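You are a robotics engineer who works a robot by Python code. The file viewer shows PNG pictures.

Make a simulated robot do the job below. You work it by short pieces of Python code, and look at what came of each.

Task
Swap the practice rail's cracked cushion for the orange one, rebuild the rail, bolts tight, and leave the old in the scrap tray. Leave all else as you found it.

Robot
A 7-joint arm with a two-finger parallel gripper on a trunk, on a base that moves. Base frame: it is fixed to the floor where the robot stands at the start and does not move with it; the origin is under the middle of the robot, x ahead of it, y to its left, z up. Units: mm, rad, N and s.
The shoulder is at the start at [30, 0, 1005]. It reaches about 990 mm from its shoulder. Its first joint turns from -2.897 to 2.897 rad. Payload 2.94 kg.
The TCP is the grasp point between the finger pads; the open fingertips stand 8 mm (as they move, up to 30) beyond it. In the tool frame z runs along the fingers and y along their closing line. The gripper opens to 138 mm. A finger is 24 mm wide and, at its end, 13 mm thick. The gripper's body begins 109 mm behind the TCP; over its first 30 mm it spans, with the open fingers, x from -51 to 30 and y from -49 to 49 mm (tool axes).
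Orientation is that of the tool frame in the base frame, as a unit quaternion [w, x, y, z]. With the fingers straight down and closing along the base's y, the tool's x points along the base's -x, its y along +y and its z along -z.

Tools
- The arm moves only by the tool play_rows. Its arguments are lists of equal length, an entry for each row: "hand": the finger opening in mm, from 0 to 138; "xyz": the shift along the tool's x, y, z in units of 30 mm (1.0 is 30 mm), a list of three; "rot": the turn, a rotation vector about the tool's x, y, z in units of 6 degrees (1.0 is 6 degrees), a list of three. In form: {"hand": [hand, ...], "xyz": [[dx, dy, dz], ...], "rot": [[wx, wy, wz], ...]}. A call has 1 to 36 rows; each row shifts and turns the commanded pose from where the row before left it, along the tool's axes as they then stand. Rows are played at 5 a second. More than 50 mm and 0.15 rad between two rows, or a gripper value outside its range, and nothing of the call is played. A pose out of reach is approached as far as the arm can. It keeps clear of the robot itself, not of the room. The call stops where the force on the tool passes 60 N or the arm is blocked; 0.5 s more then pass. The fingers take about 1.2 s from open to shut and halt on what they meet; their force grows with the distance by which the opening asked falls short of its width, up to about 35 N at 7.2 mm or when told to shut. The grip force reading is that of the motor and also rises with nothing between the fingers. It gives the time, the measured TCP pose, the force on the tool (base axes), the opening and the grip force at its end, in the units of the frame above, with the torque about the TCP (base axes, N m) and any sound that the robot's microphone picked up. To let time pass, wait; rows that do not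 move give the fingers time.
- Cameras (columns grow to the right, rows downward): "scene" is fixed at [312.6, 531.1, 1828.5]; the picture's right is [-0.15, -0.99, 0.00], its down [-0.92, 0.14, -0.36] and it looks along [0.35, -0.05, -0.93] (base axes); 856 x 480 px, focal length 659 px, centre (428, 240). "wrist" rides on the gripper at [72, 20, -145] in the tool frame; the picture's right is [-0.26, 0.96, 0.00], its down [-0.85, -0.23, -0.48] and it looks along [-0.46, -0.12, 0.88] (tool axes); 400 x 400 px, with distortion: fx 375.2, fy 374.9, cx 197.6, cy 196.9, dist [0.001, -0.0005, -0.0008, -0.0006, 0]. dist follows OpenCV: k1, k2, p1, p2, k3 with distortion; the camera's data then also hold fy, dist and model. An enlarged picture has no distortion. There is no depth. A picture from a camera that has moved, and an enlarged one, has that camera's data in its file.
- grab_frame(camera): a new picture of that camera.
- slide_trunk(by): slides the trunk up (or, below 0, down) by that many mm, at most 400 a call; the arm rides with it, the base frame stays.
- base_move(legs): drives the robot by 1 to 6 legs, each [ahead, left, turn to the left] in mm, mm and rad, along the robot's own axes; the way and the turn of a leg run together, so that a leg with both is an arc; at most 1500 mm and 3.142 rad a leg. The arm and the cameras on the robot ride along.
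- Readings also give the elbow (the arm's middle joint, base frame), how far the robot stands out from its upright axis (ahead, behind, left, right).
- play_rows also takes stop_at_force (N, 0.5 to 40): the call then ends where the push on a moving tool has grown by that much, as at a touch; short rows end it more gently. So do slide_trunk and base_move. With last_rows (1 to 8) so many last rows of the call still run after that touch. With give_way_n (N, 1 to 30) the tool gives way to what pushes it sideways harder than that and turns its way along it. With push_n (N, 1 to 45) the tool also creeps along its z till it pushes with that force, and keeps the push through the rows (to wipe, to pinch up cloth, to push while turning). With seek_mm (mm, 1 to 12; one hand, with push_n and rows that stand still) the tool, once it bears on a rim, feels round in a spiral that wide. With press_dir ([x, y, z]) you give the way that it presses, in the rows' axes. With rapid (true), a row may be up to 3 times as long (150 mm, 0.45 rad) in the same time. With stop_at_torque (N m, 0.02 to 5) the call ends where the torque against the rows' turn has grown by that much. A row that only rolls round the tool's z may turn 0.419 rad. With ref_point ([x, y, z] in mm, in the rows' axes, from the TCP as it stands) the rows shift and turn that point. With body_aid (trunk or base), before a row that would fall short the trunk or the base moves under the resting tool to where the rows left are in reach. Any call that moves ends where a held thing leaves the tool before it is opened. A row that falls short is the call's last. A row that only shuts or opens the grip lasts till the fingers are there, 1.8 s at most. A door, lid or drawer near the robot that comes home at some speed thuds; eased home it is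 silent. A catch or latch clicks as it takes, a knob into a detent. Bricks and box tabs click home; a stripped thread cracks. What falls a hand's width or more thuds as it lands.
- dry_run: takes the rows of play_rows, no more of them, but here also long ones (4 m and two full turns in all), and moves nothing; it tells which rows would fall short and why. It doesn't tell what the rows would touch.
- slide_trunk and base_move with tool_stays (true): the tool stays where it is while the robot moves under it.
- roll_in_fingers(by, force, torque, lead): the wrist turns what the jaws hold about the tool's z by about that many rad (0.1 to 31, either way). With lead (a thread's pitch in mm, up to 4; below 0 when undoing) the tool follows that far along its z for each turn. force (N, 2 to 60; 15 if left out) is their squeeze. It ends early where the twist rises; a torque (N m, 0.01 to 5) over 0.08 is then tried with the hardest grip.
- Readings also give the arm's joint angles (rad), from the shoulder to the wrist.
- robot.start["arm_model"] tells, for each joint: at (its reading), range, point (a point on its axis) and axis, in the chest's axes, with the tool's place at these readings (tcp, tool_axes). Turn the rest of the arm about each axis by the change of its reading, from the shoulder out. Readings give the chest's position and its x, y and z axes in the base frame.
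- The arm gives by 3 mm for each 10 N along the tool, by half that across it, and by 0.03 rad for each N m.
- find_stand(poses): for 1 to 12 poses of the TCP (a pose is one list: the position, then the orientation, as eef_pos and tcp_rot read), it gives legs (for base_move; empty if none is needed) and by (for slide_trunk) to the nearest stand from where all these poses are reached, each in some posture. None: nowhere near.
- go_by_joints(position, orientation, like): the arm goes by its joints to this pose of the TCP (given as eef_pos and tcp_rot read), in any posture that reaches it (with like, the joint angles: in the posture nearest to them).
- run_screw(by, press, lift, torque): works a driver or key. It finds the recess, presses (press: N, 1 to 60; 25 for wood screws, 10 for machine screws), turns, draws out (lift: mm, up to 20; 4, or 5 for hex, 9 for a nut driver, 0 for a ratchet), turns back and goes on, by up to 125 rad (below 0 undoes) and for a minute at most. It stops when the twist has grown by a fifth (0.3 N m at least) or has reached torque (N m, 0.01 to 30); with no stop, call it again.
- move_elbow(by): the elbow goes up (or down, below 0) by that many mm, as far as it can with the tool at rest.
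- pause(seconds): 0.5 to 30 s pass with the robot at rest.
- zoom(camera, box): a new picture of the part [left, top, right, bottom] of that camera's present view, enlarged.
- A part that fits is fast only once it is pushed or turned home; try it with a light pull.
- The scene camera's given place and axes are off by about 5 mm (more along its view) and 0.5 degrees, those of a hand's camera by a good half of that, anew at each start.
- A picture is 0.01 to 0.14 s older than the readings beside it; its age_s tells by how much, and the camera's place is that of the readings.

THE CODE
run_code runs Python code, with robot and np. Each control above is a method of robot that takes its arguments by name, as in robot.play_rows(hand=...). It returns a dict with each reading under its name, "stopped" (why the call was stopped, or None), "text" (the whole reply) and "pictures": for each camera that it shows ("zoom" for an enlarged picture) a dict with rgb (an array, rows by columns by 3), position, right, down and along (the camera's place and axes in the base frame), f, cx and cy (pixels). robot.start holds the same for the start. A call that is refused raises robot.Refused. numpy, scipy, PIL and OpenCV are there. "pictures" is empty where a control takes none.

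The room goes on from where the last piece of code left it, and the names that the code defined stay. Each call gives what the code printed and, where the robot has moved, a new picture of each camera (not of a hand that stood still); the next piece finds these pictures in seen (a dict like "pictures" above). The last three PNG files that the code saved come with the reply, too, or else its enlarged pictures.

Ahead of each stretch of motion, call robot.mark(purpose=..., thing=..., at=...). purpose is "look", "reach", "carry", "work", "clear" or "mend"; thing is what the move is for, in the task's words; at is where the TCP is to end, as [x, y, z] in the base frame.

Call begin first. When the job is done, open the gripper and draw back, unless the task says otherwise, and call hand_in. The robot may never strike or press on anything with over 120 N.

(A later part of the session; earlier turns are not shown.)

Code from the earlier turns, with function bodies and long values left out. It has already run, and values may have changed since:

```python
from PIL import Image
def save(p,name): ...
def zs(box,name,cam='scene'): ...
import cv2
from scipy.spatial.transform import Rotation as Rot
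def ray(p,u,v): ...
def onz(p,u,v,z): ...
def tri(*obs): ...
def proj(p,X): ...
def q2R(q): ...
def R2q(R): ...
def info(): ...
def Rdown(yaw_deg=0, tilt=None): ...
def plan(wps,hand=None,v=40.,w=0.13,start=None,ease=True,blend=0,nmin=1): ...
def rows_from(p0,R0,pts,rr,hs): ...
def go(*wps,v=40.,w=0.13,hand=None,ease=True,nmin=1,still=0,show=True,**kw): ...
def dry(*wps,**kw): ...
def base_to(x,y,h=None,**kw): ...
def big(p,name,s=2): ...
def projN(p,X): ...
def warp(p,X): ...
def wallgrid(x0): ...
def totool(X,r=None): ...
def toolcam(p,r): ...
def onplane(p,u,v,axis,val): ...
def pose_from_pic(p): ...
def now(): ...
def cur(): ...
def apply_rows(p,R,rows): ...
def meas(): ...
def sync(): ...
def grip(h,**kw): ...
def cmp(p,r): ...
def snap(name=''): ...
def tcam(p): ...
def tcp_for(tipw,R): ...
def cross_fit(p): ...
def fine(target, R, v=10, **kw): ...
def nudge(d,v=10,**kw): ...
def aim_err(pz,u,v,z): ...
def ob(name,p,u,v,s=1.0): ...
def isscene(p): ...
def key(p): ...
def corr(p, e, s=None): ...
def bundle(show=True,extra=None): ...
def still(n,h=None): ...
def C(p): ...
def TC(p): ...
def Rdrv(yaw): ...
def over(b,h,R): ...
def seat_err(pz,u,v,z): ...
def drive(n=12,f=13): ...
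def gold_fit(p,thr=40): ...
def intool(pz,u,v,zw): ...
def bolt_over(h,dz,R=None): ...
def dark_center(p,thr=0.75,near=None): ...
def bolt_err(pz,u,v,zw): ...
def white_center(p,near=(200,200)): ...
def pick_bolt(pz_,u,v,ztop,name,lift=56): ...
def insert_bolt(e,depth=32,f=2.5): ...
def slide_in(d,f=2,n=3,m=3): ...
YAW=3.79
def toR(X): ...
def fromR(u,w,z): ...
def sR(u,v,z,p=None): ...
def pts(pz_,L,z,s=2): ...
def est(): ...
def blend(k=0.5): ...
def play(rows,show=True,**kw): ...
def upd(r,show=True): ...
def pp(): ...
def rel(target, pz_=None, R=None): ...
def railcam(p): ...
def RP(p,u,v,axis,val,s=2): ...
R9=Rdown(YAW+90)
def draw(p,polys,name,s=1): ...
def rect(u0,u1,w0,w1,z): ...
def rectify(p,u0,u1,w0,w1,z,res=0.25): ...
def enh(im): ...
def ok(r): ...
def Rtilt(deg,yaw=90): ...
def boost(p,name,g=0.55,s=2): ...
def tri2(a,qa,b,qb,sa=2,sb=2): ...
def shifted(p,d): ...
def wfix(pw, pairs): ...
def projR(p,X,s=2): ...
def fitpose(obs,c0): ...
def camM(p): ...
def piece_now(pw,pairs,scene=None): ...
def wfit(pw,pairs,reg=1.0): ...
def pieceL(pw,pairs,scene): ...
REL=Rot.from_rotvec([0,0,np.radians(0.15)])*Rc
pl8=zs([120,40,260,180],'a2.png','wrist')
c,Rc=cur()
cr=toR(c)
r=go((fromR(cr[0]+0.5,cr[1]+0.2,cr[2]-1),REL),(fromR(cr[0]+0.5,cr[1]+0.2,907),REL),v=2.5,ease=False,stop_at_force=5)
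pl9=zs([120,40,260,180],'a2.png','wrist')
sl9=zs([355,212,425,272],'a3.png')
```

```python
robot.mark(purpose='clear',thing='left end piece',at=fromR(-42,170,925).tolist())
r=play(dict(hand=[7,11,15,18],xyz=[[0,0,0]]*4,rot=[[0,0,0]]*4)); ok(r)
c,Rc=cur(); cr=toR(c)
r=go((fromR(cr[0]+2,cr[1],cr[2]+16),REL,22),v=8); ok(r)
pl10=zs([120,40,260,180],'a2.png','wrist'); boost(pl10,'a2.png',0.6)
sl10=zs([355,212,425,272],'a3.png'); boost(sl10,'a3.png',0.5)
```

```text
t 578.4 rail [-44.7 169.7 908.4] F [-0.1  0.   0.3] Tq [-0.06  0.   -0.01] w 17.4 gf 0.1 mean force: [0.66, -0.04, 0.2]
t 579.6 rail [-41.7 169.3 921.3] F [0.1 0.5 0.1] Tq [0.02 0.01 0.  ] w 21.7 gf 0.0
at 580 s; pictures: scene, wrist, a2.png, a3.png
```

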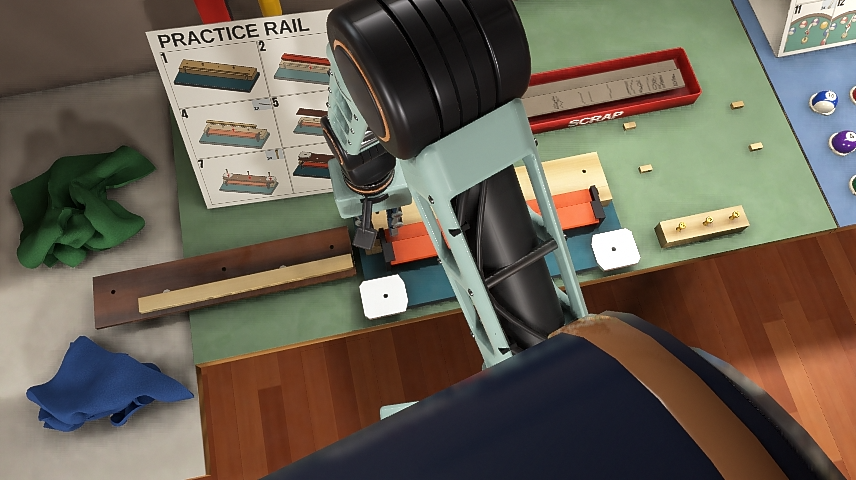

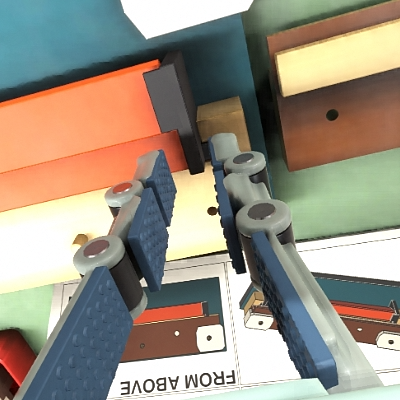

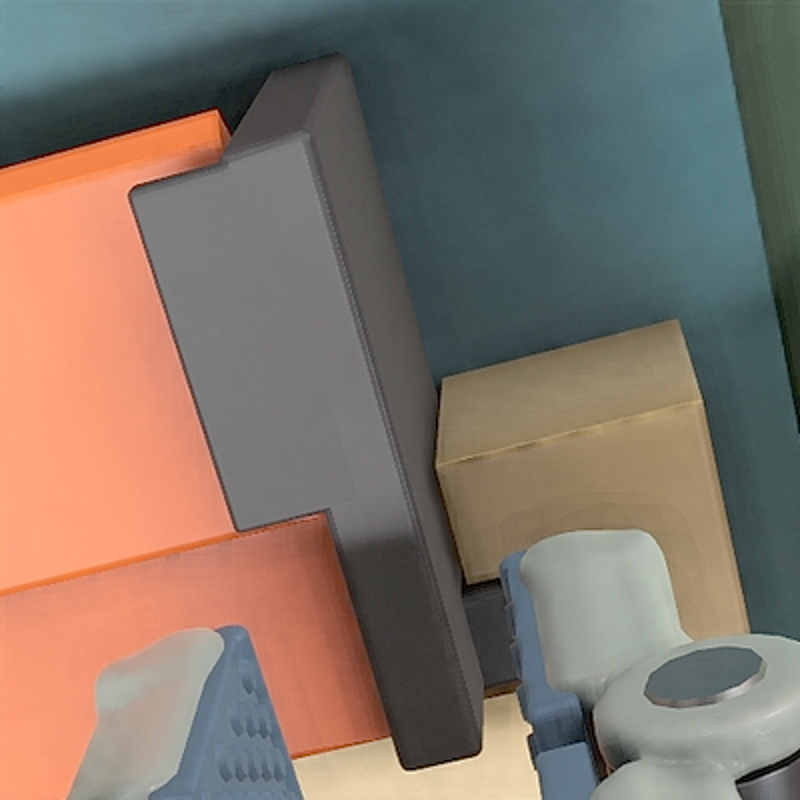

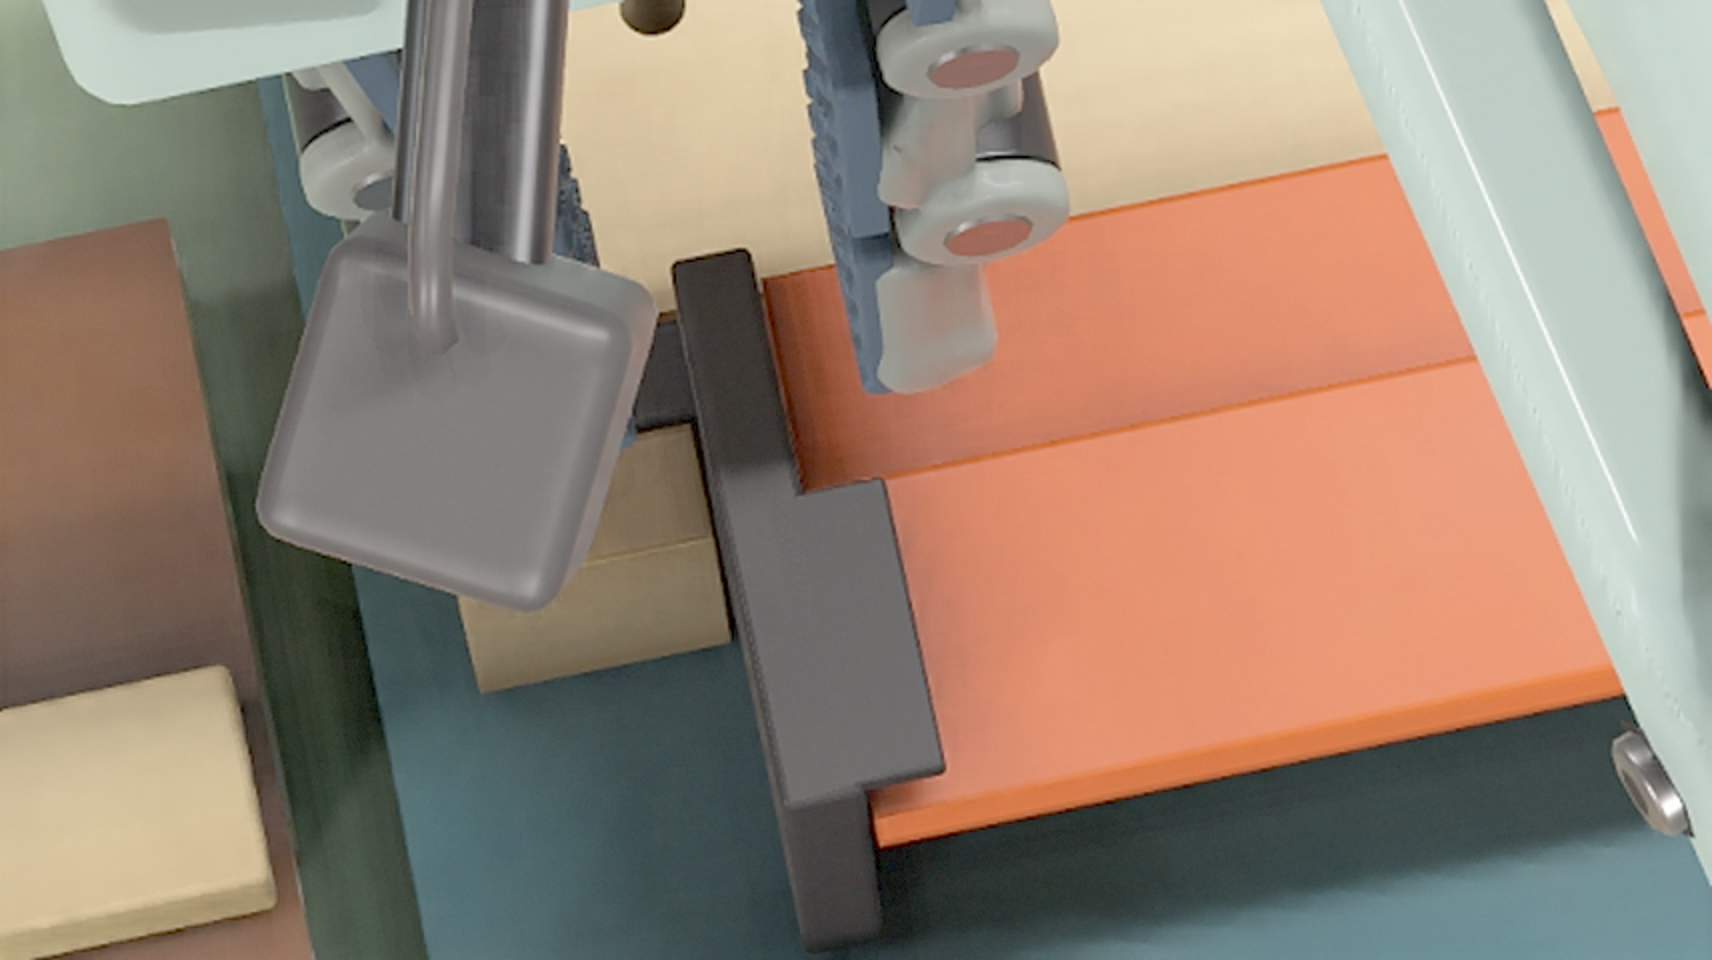

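```python
ss1=zs([125,245,225,325],'a1.png'); boost(ss1,'a1.png',0.9)
ss2=zs([285,225,385,305],'a2.png'); boost(ss2,'a2.png',0.9)
im=np.concatenate([cv2.resize(globals()[n]['rgb'],(570,570),interpolation=cv2.INTER_CUBIC) for n in ('T1','pt3','pt4')],1); Image.fromarray(im).save('a3.png')
for n in ('T1','pt1','pt1b','pt2_','pt3','pt4','T4','pt5'): print(n,toR(pose_from_pic(globals()[n])[0]),globals()[n]['f'])
```

```text
T1 [-44.68  -0.73 943.44] 375.2
pt1 [-44.68  -0.73 943.44] 535.6
pt1b [-44.68  -0.73 943.44] 832.8
pt2_ [-43.03  -0.95 909.85] 749.8
pt3 [-43.28  -0.07 912.34] 749.8
pt4 [-44.93   1.   941.31] 749.8
T4 [-44.93   1.   941.31] 375.2
pt5 [-34.56 413.92 880.33] 749.8
at 580 s; pictures: a1.png, a2.png, a3.png
```

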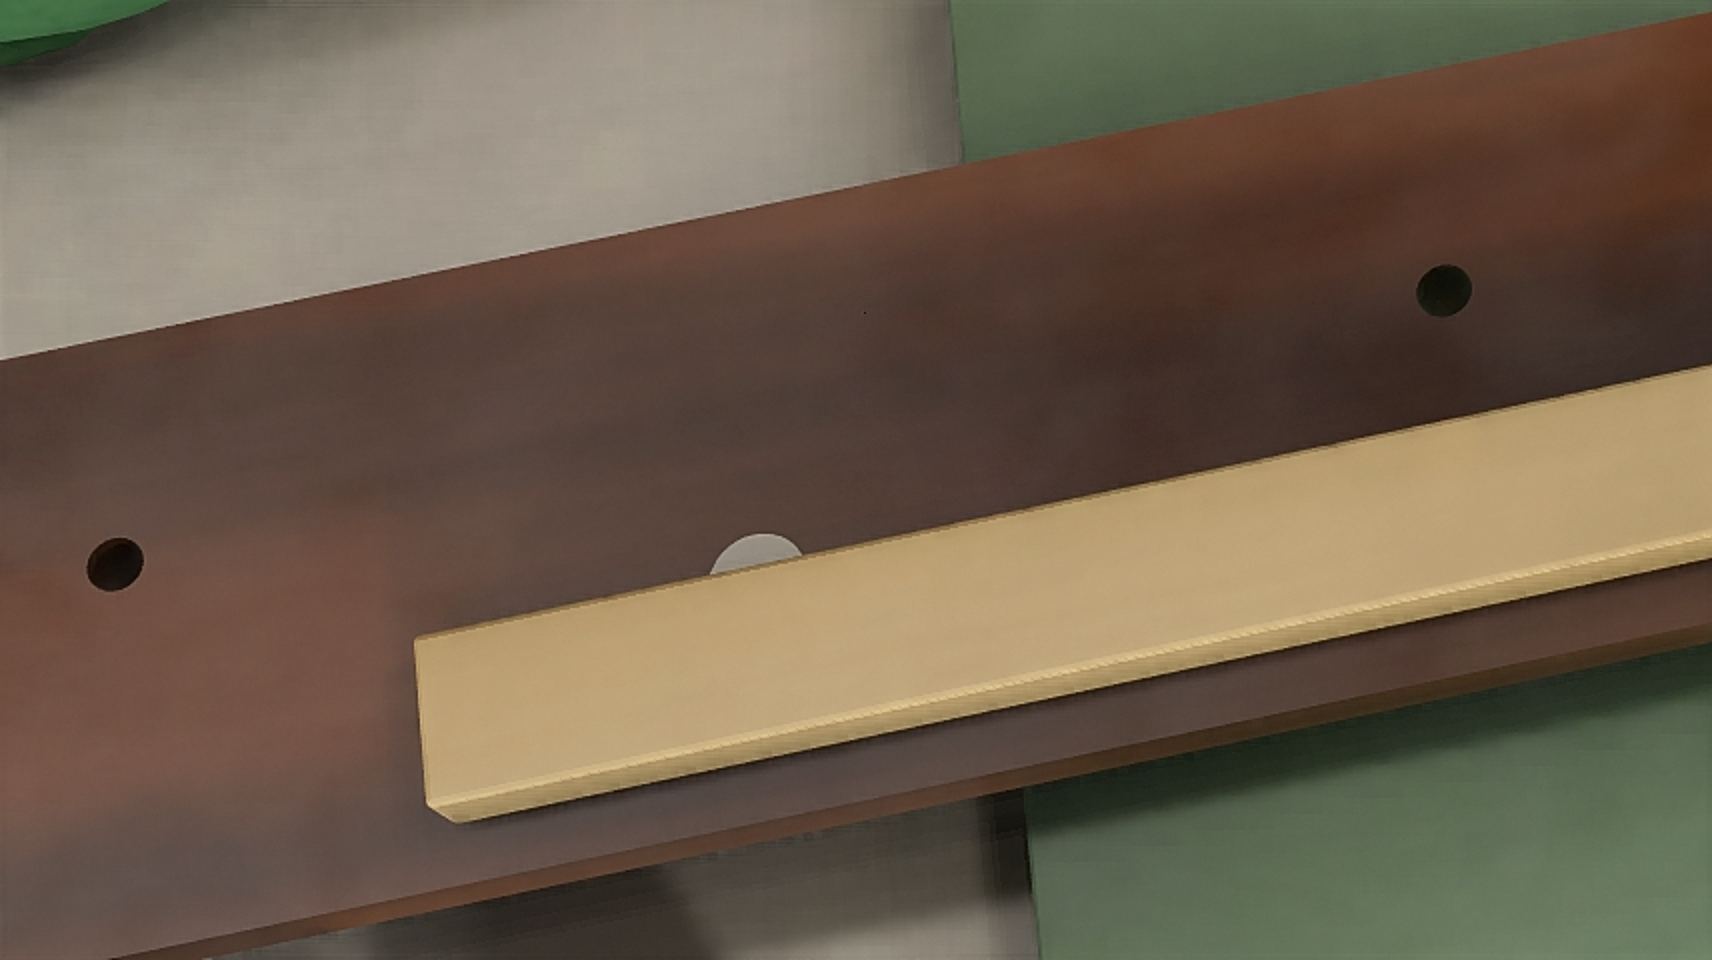

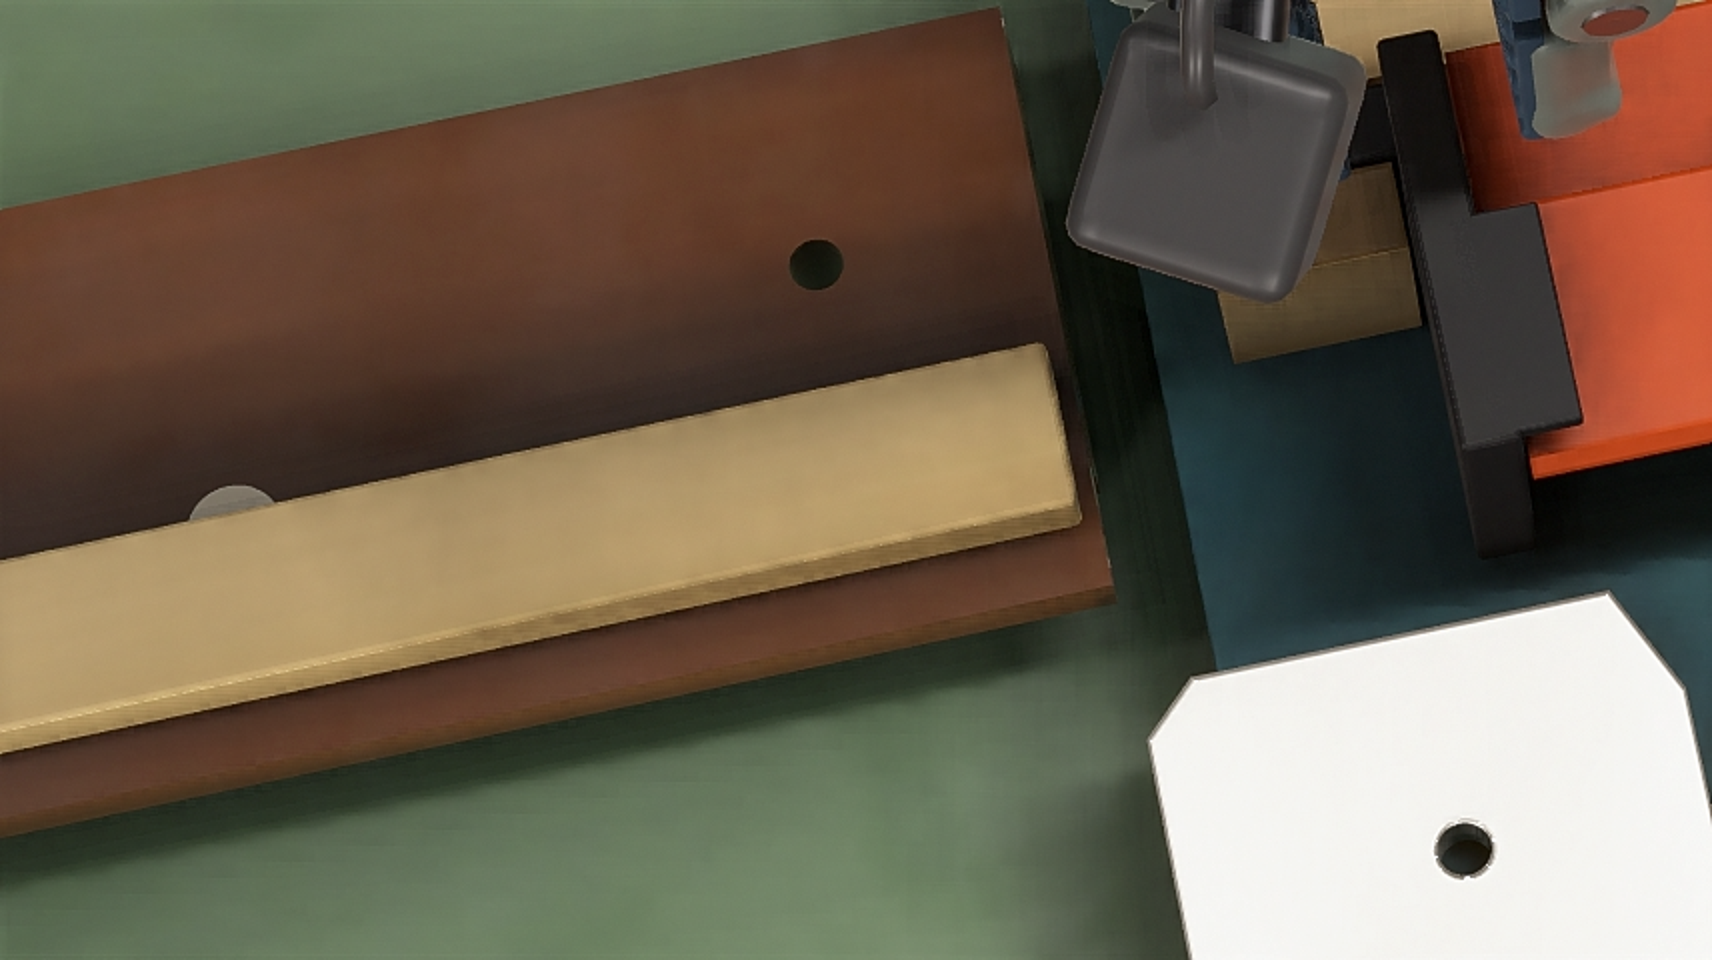

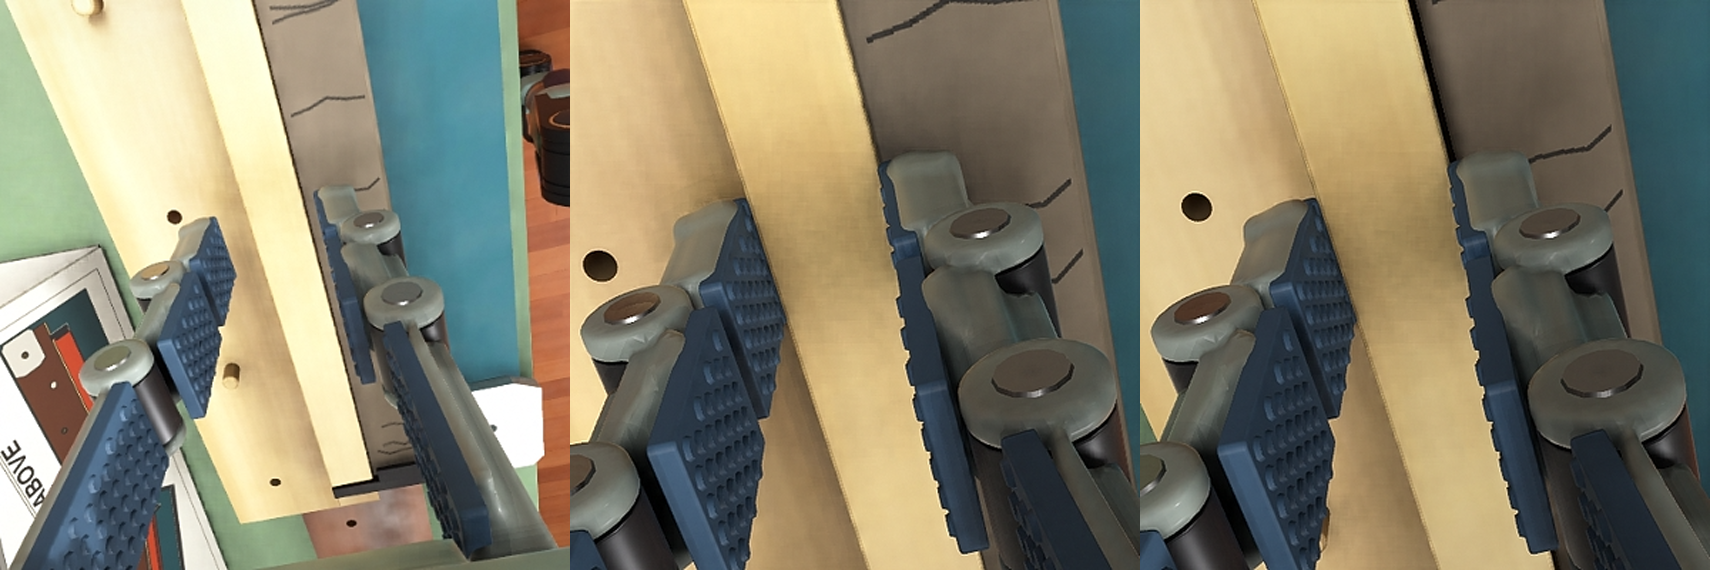

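```python
print('bottom',RP(ss1,455,824,'z',845.6),RP(ss2,1082,525,'z',845.6))
for z in (853.6,854.6,855.6):
    P_=[RP(ss1,414,638,'z',z),RP(ss1,427,804,'z',z),RP(ss2,1046,342,'z',z),RP(ss2,1077,501,'z',z)]; print(z,np.array(P_).round(2).tolist())
print('cap holes',RP(ss1,115,564,'z',845.6),RP(ss1,1444,290,'z',845.6),RP(ss2,816,264,'z',845.6))
print('cap edges',RP(ss2,1000,7,'z',845.6),RP(ss2,1113,583,'z',845.6))
```

```text
bottom [-78.2  551.82 845.6 ] [-75.48 223.52 845.6 ]
853.6 [[-55.39, 552.35, 853.6], [-77.58, 552.11, 853.6], [-52.51, 223.41, 853.6], [-74.87, 223.27, 853.6]]
854.6 [[-55.76, 551.98, 854.6], [-77.92, 551.73, 854.6], [-52.88, 223.37, 854.6], [-75.22, 223.23, 854.6]]
855.6 [[-56.13, 551.6, 855.6], [-78.26, 551.35, 855.6], [-53.25, 223.33, 855.6], [-75.57, 223.19, 855.6]]
cap holes [-34.45 592.15 845.6 ] [-33.4  421.78 845.6 ] [-32.39 251.49 845.6 ]
cap edges [ -1.46 221.51 845.6 ] [-84.15 220.96 845.6 ]
at 580 s; pictures: none, as the robot has not moved
```

```python
RS=Rot.from_rotvec([0,0,np.radians(0.49)])*R9
robot.mark(purpose='reach',thing='wooden strip',at=fromR(-65.6,387.5,876).tolist())
r=go((fromR(-44,185,932),Rdown(YAW+10),24),(fromR(-65.6,380,915),RS,36),(fromR(-65.8,387.5,905),RS,36),(fromR(-65.8,387.5,892),RS,36),v=30,still=1); ok(r); pp()
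ps1=zs([90,60,290,260],'a1.png','wrist'); big(ps1,'a1.png')
ps1b=snap('s1'); big(ps1b,'a2.png')
```

```text
t 583.0 rail [-65.2 387.4 892.3] F [0.3 0.4 0. ] Tq [ 0.    0.02 -0.01] w 35.0 gf 0.1 
  cam rail [-65.23 385.26 891.83] z [-0.0042, -0.0002, -1.0] yaw 94.39 | err [ 0.72 -2.2  -0.17] [-0.0002, 0.0042, 0.0019]
at 583 s; pictures: scene, wrist, a1.png, a2.png
```

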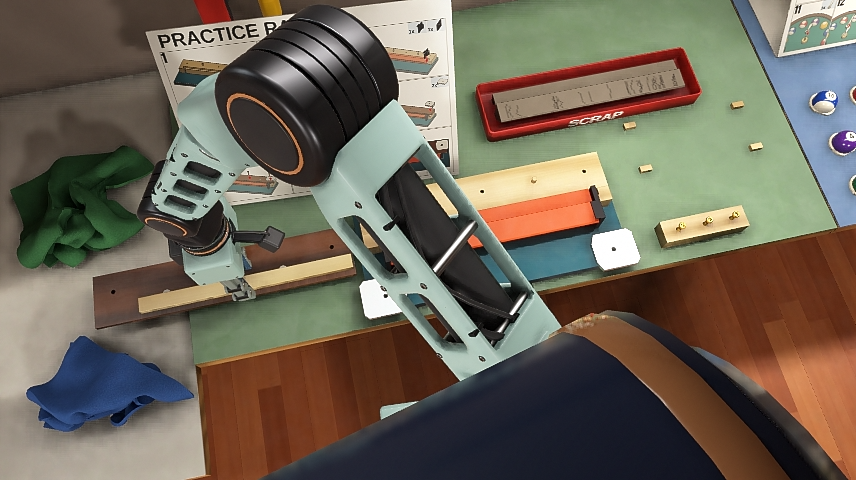

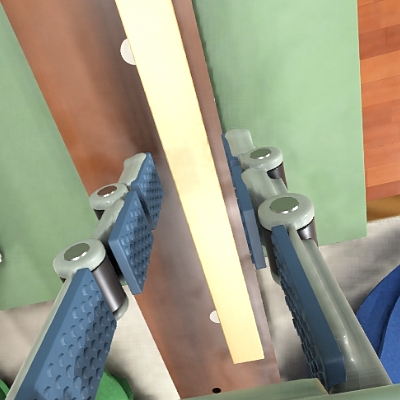

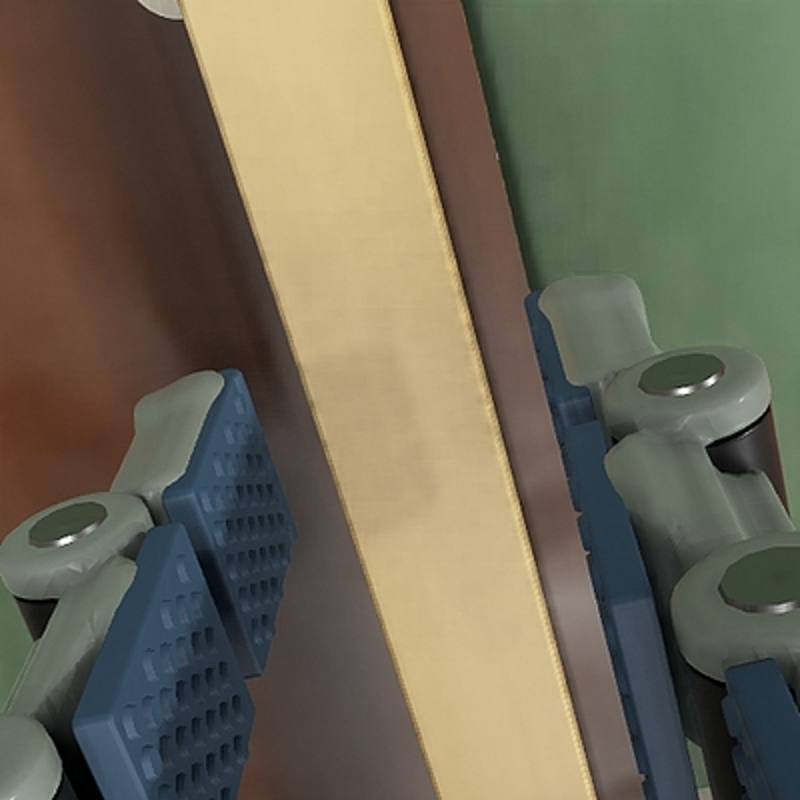

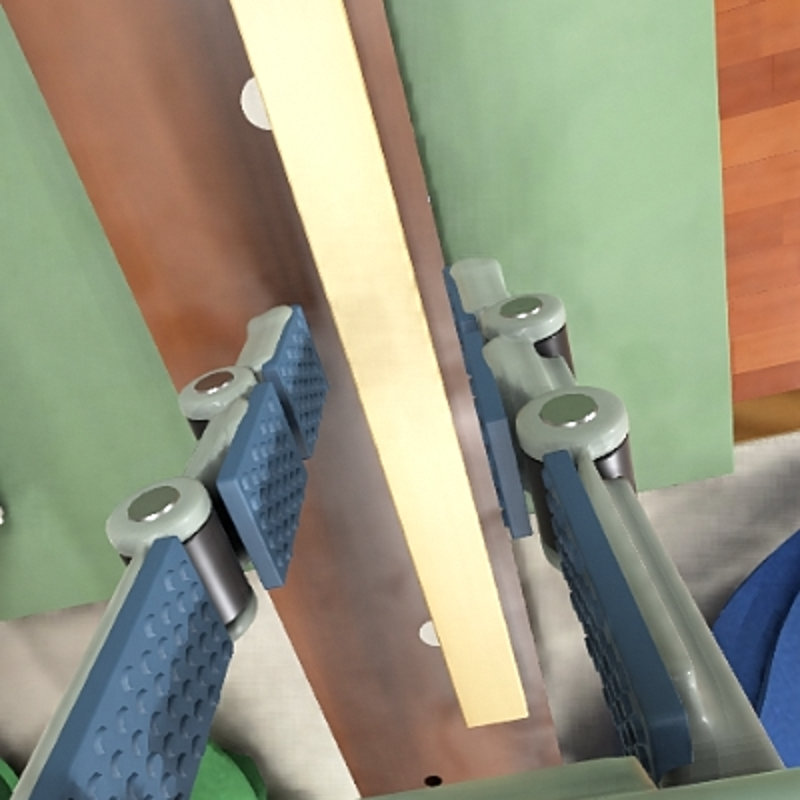

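```python
e=pts(ps1,[(182,0),(437,800),(389,0),(597,800)],854.3); print(e)
en=pts(ps1b,[(467,728),(528,717)],855); print(en, pts(ps1b,[(433,781)],845.6))
uc=e[:,0].mean(); t=rel(fromR(uc+0.5,387,875.9),ps1); print(toR(t))
r=go((t,RS,32),v=4,ease=False,stop_at_force=3); ok(r); pp()
ps2=zs([90,60,290,260],'a1.png','wrist'); big(ps2,'a1.png')
sp2=zs([200,250,290,320],'a2.png')
```

```text
[[-52.97 332.98 854.3 ]
 [-53.47 452.06 854.3 ]
 [-76.09 338.82 854.3 ]
 [-77.02 458.04 854.3 ]]
[[-54.72 549.17 855.  ]
 [-77.13 548.78 855.  ]] [[-33.43 589.29 845.6 ]]
[-64.96 389.24 876.07]
t 584.4 rail [-64.5 389.5 876. ] F [-0.1 -0.5  0.2] Tq [-0.04  0.    0.01] w 32.2 gf 0.1 
  cam rail [-64.87 389.29 875.75] z [-0.004, 0.0001, -1.0] yaw 94.41 | err [ 0.08  0.06 -0.33] [0.0001, 0.004, 0.0023]
at 584 s; pictures: scene, wrist, a1.png, a2.png
```

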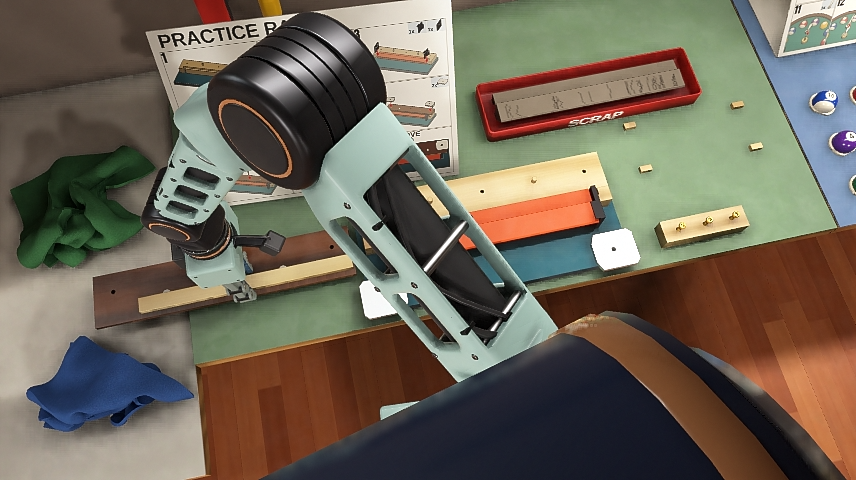

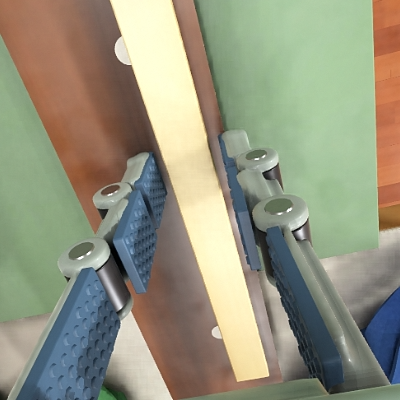

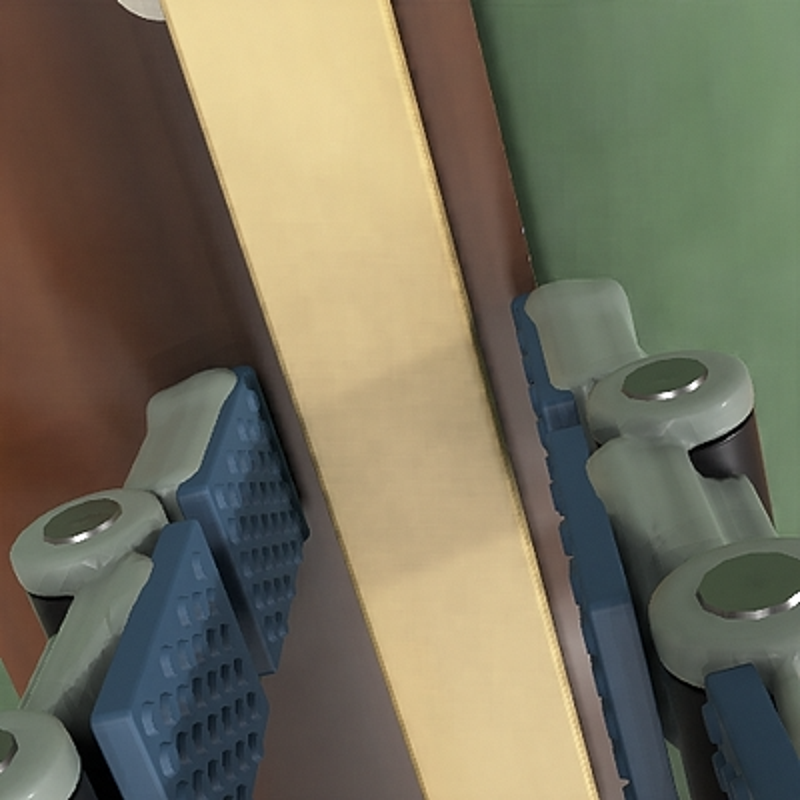

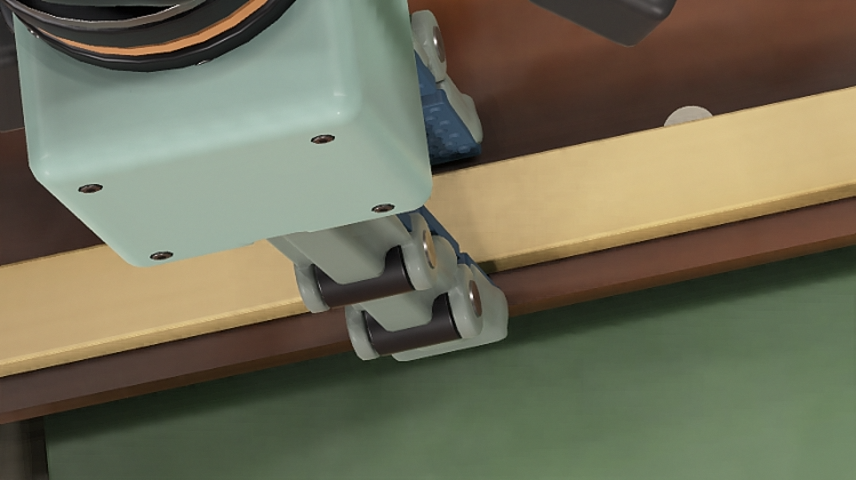

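```python
r=grip(17.5); r=play(still(1))
ps3=zs([90,60,290,260],'a1.png','wrist'); big(ps3,'a1.png'); ps3b=snap('s3')
robot.mark(purpose='carry',thing='wooden strip onto the cushion',at=fromR(-44.6,1.8,911).tolist())
r=nudge([0,0,12],v=4,still=1); pp()
ps4=zs([90,60,290,260],'a2.png','wrist'); big(ps4,'a2.png'); ps4b=snap('s4'); big(ps4b,'a3.png')
```

```text
t 585.5 rail [-64.4 389.6 876. ] F [-1.3 -0.6 -0.1] Tq [-0.03  0.01  0.02] w 23.3 gf 20.5 mean force: [0.09, -0.08, -0.02]
t 585.8 rail [-64.4 389.6 876. ] F [ 0.2 -0.2  0.7] Tq [ 0.02 -0.02  0.01] w 23.3 gf 20.6 mean force: [0.34, 0.42, -0.31]
t 587.1 rail [-64.7 388.6 888.6] F [ 0.9 -0.1  0.3] Tq [-0.02  0.03 -0.02] w 23.3 gf 19.8 
  cam rail [-63.16 388.81 888.16] z [-0.0041, -0.0011, -1.0] yaw 94.45 | err [ 1.82 -0.31  0.08] [-0.0011, 0.0041, 0.003]
at 587 s; pictures: scene, wrist, a1.png, a2.png, a3.png
```

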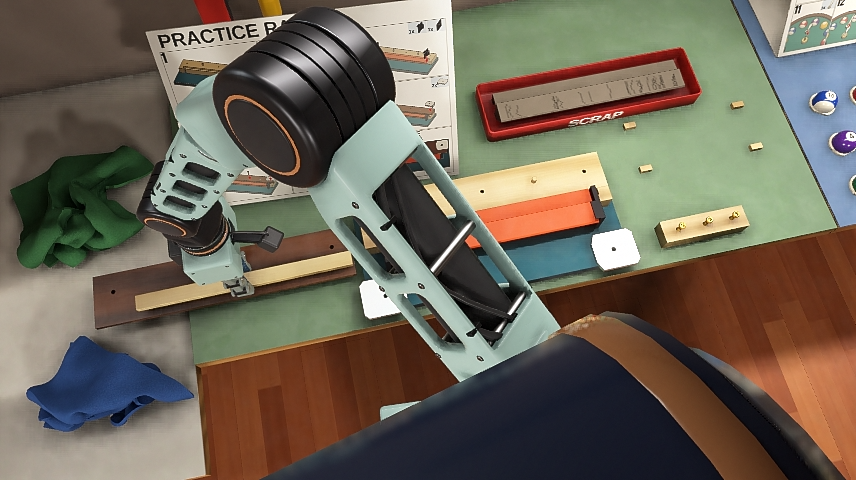

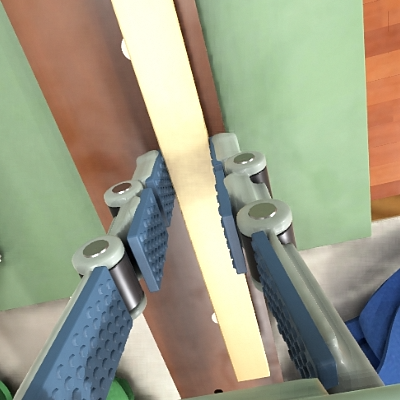

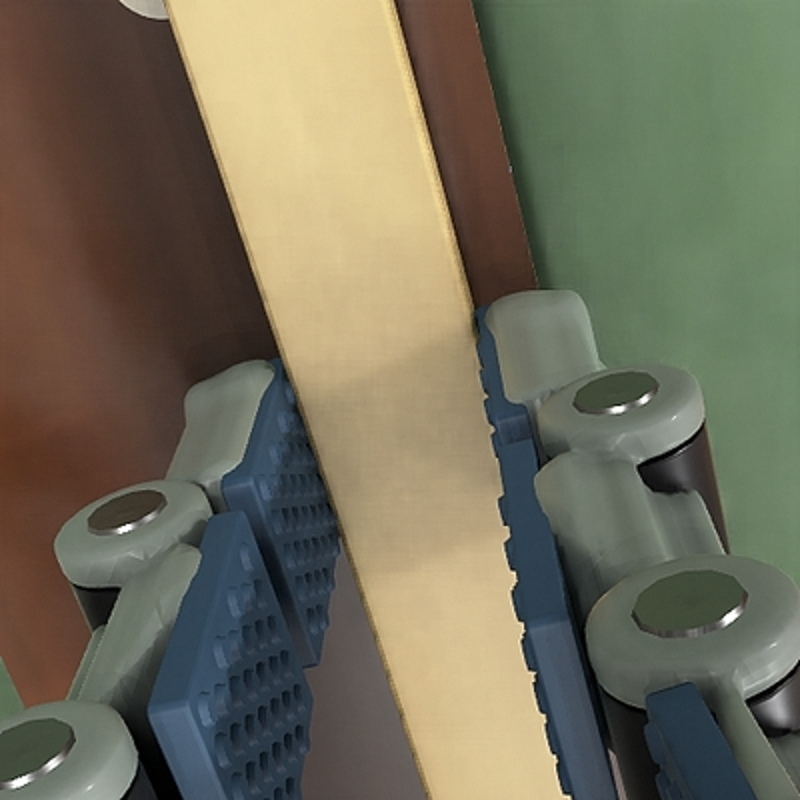

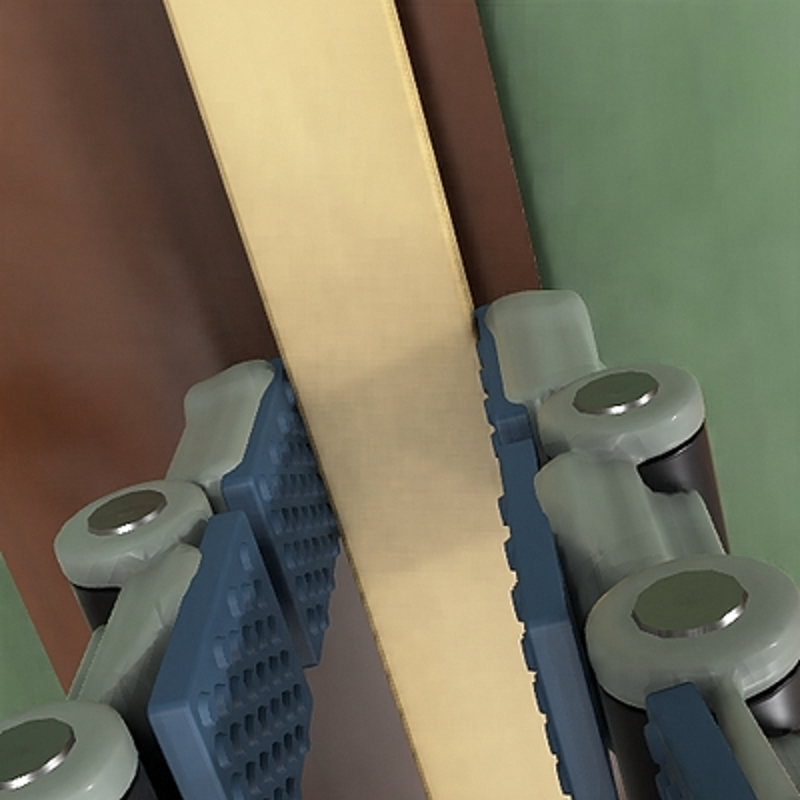

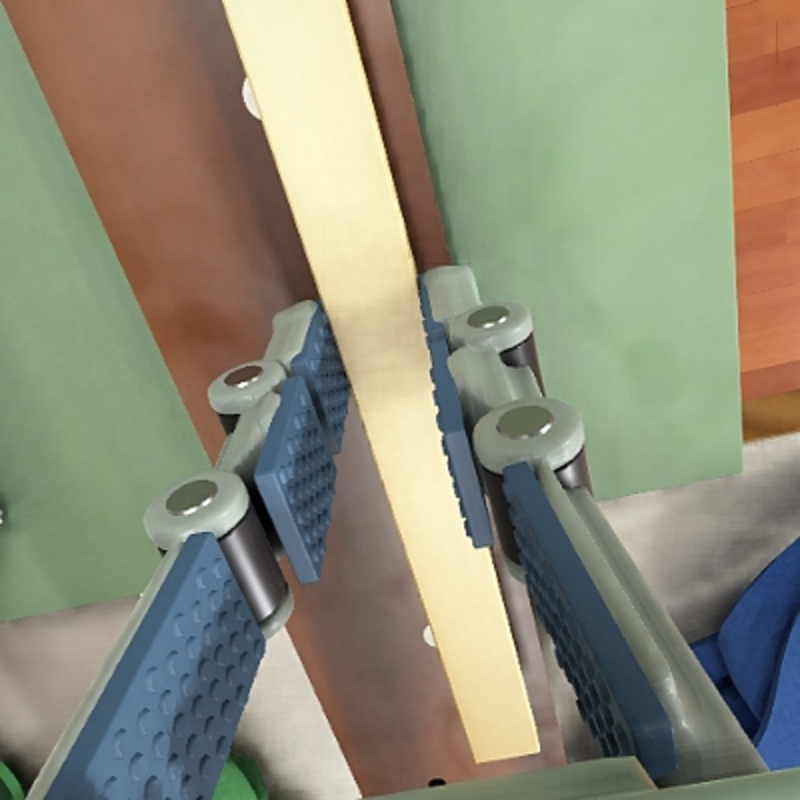

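```python
c=toR(cur()[0])
r=go((fromR(c[0],c[1],920),RS),(fromR(-62,365,932),RS),(fromR(-45,25,932),R9),(fromR(-44.8,1.8,927),R9),(fromR(-44.8,1.8,919),R9),v=18,still=1); ok(r); pp()
ps5=zs([90,60,290,260],'a2.png','wrist'); ps5b=zs([180,300,300,400],'a2.png','wrist'); big(ps5b,'a2.png')
sp5=zs([355,205,425,265],'a1.png'); boost(sp5,'a1.png',0.8)
sp5r=zs([560,170,630,230],'a3.png'); boost(sp5r,'a3.png',0.8)
```

```text
t 592.8 rail [-41.8   2.3 919.8] F [-0.7  0.  -0.5] Tq [ 0.03  0.02 -0.02] w 23.3 gf 20.4 
  cam rail [-42.07   1.21 918.81] z [0.003, -0.0047, -1.0] yaw 93.88 | err [ 2.76 -0.41 -0.19] [-0.0047, -0.003, 0.0015]
at 593 s; pictures: scene, wrist, a2.png, a1.png, a3.png
```

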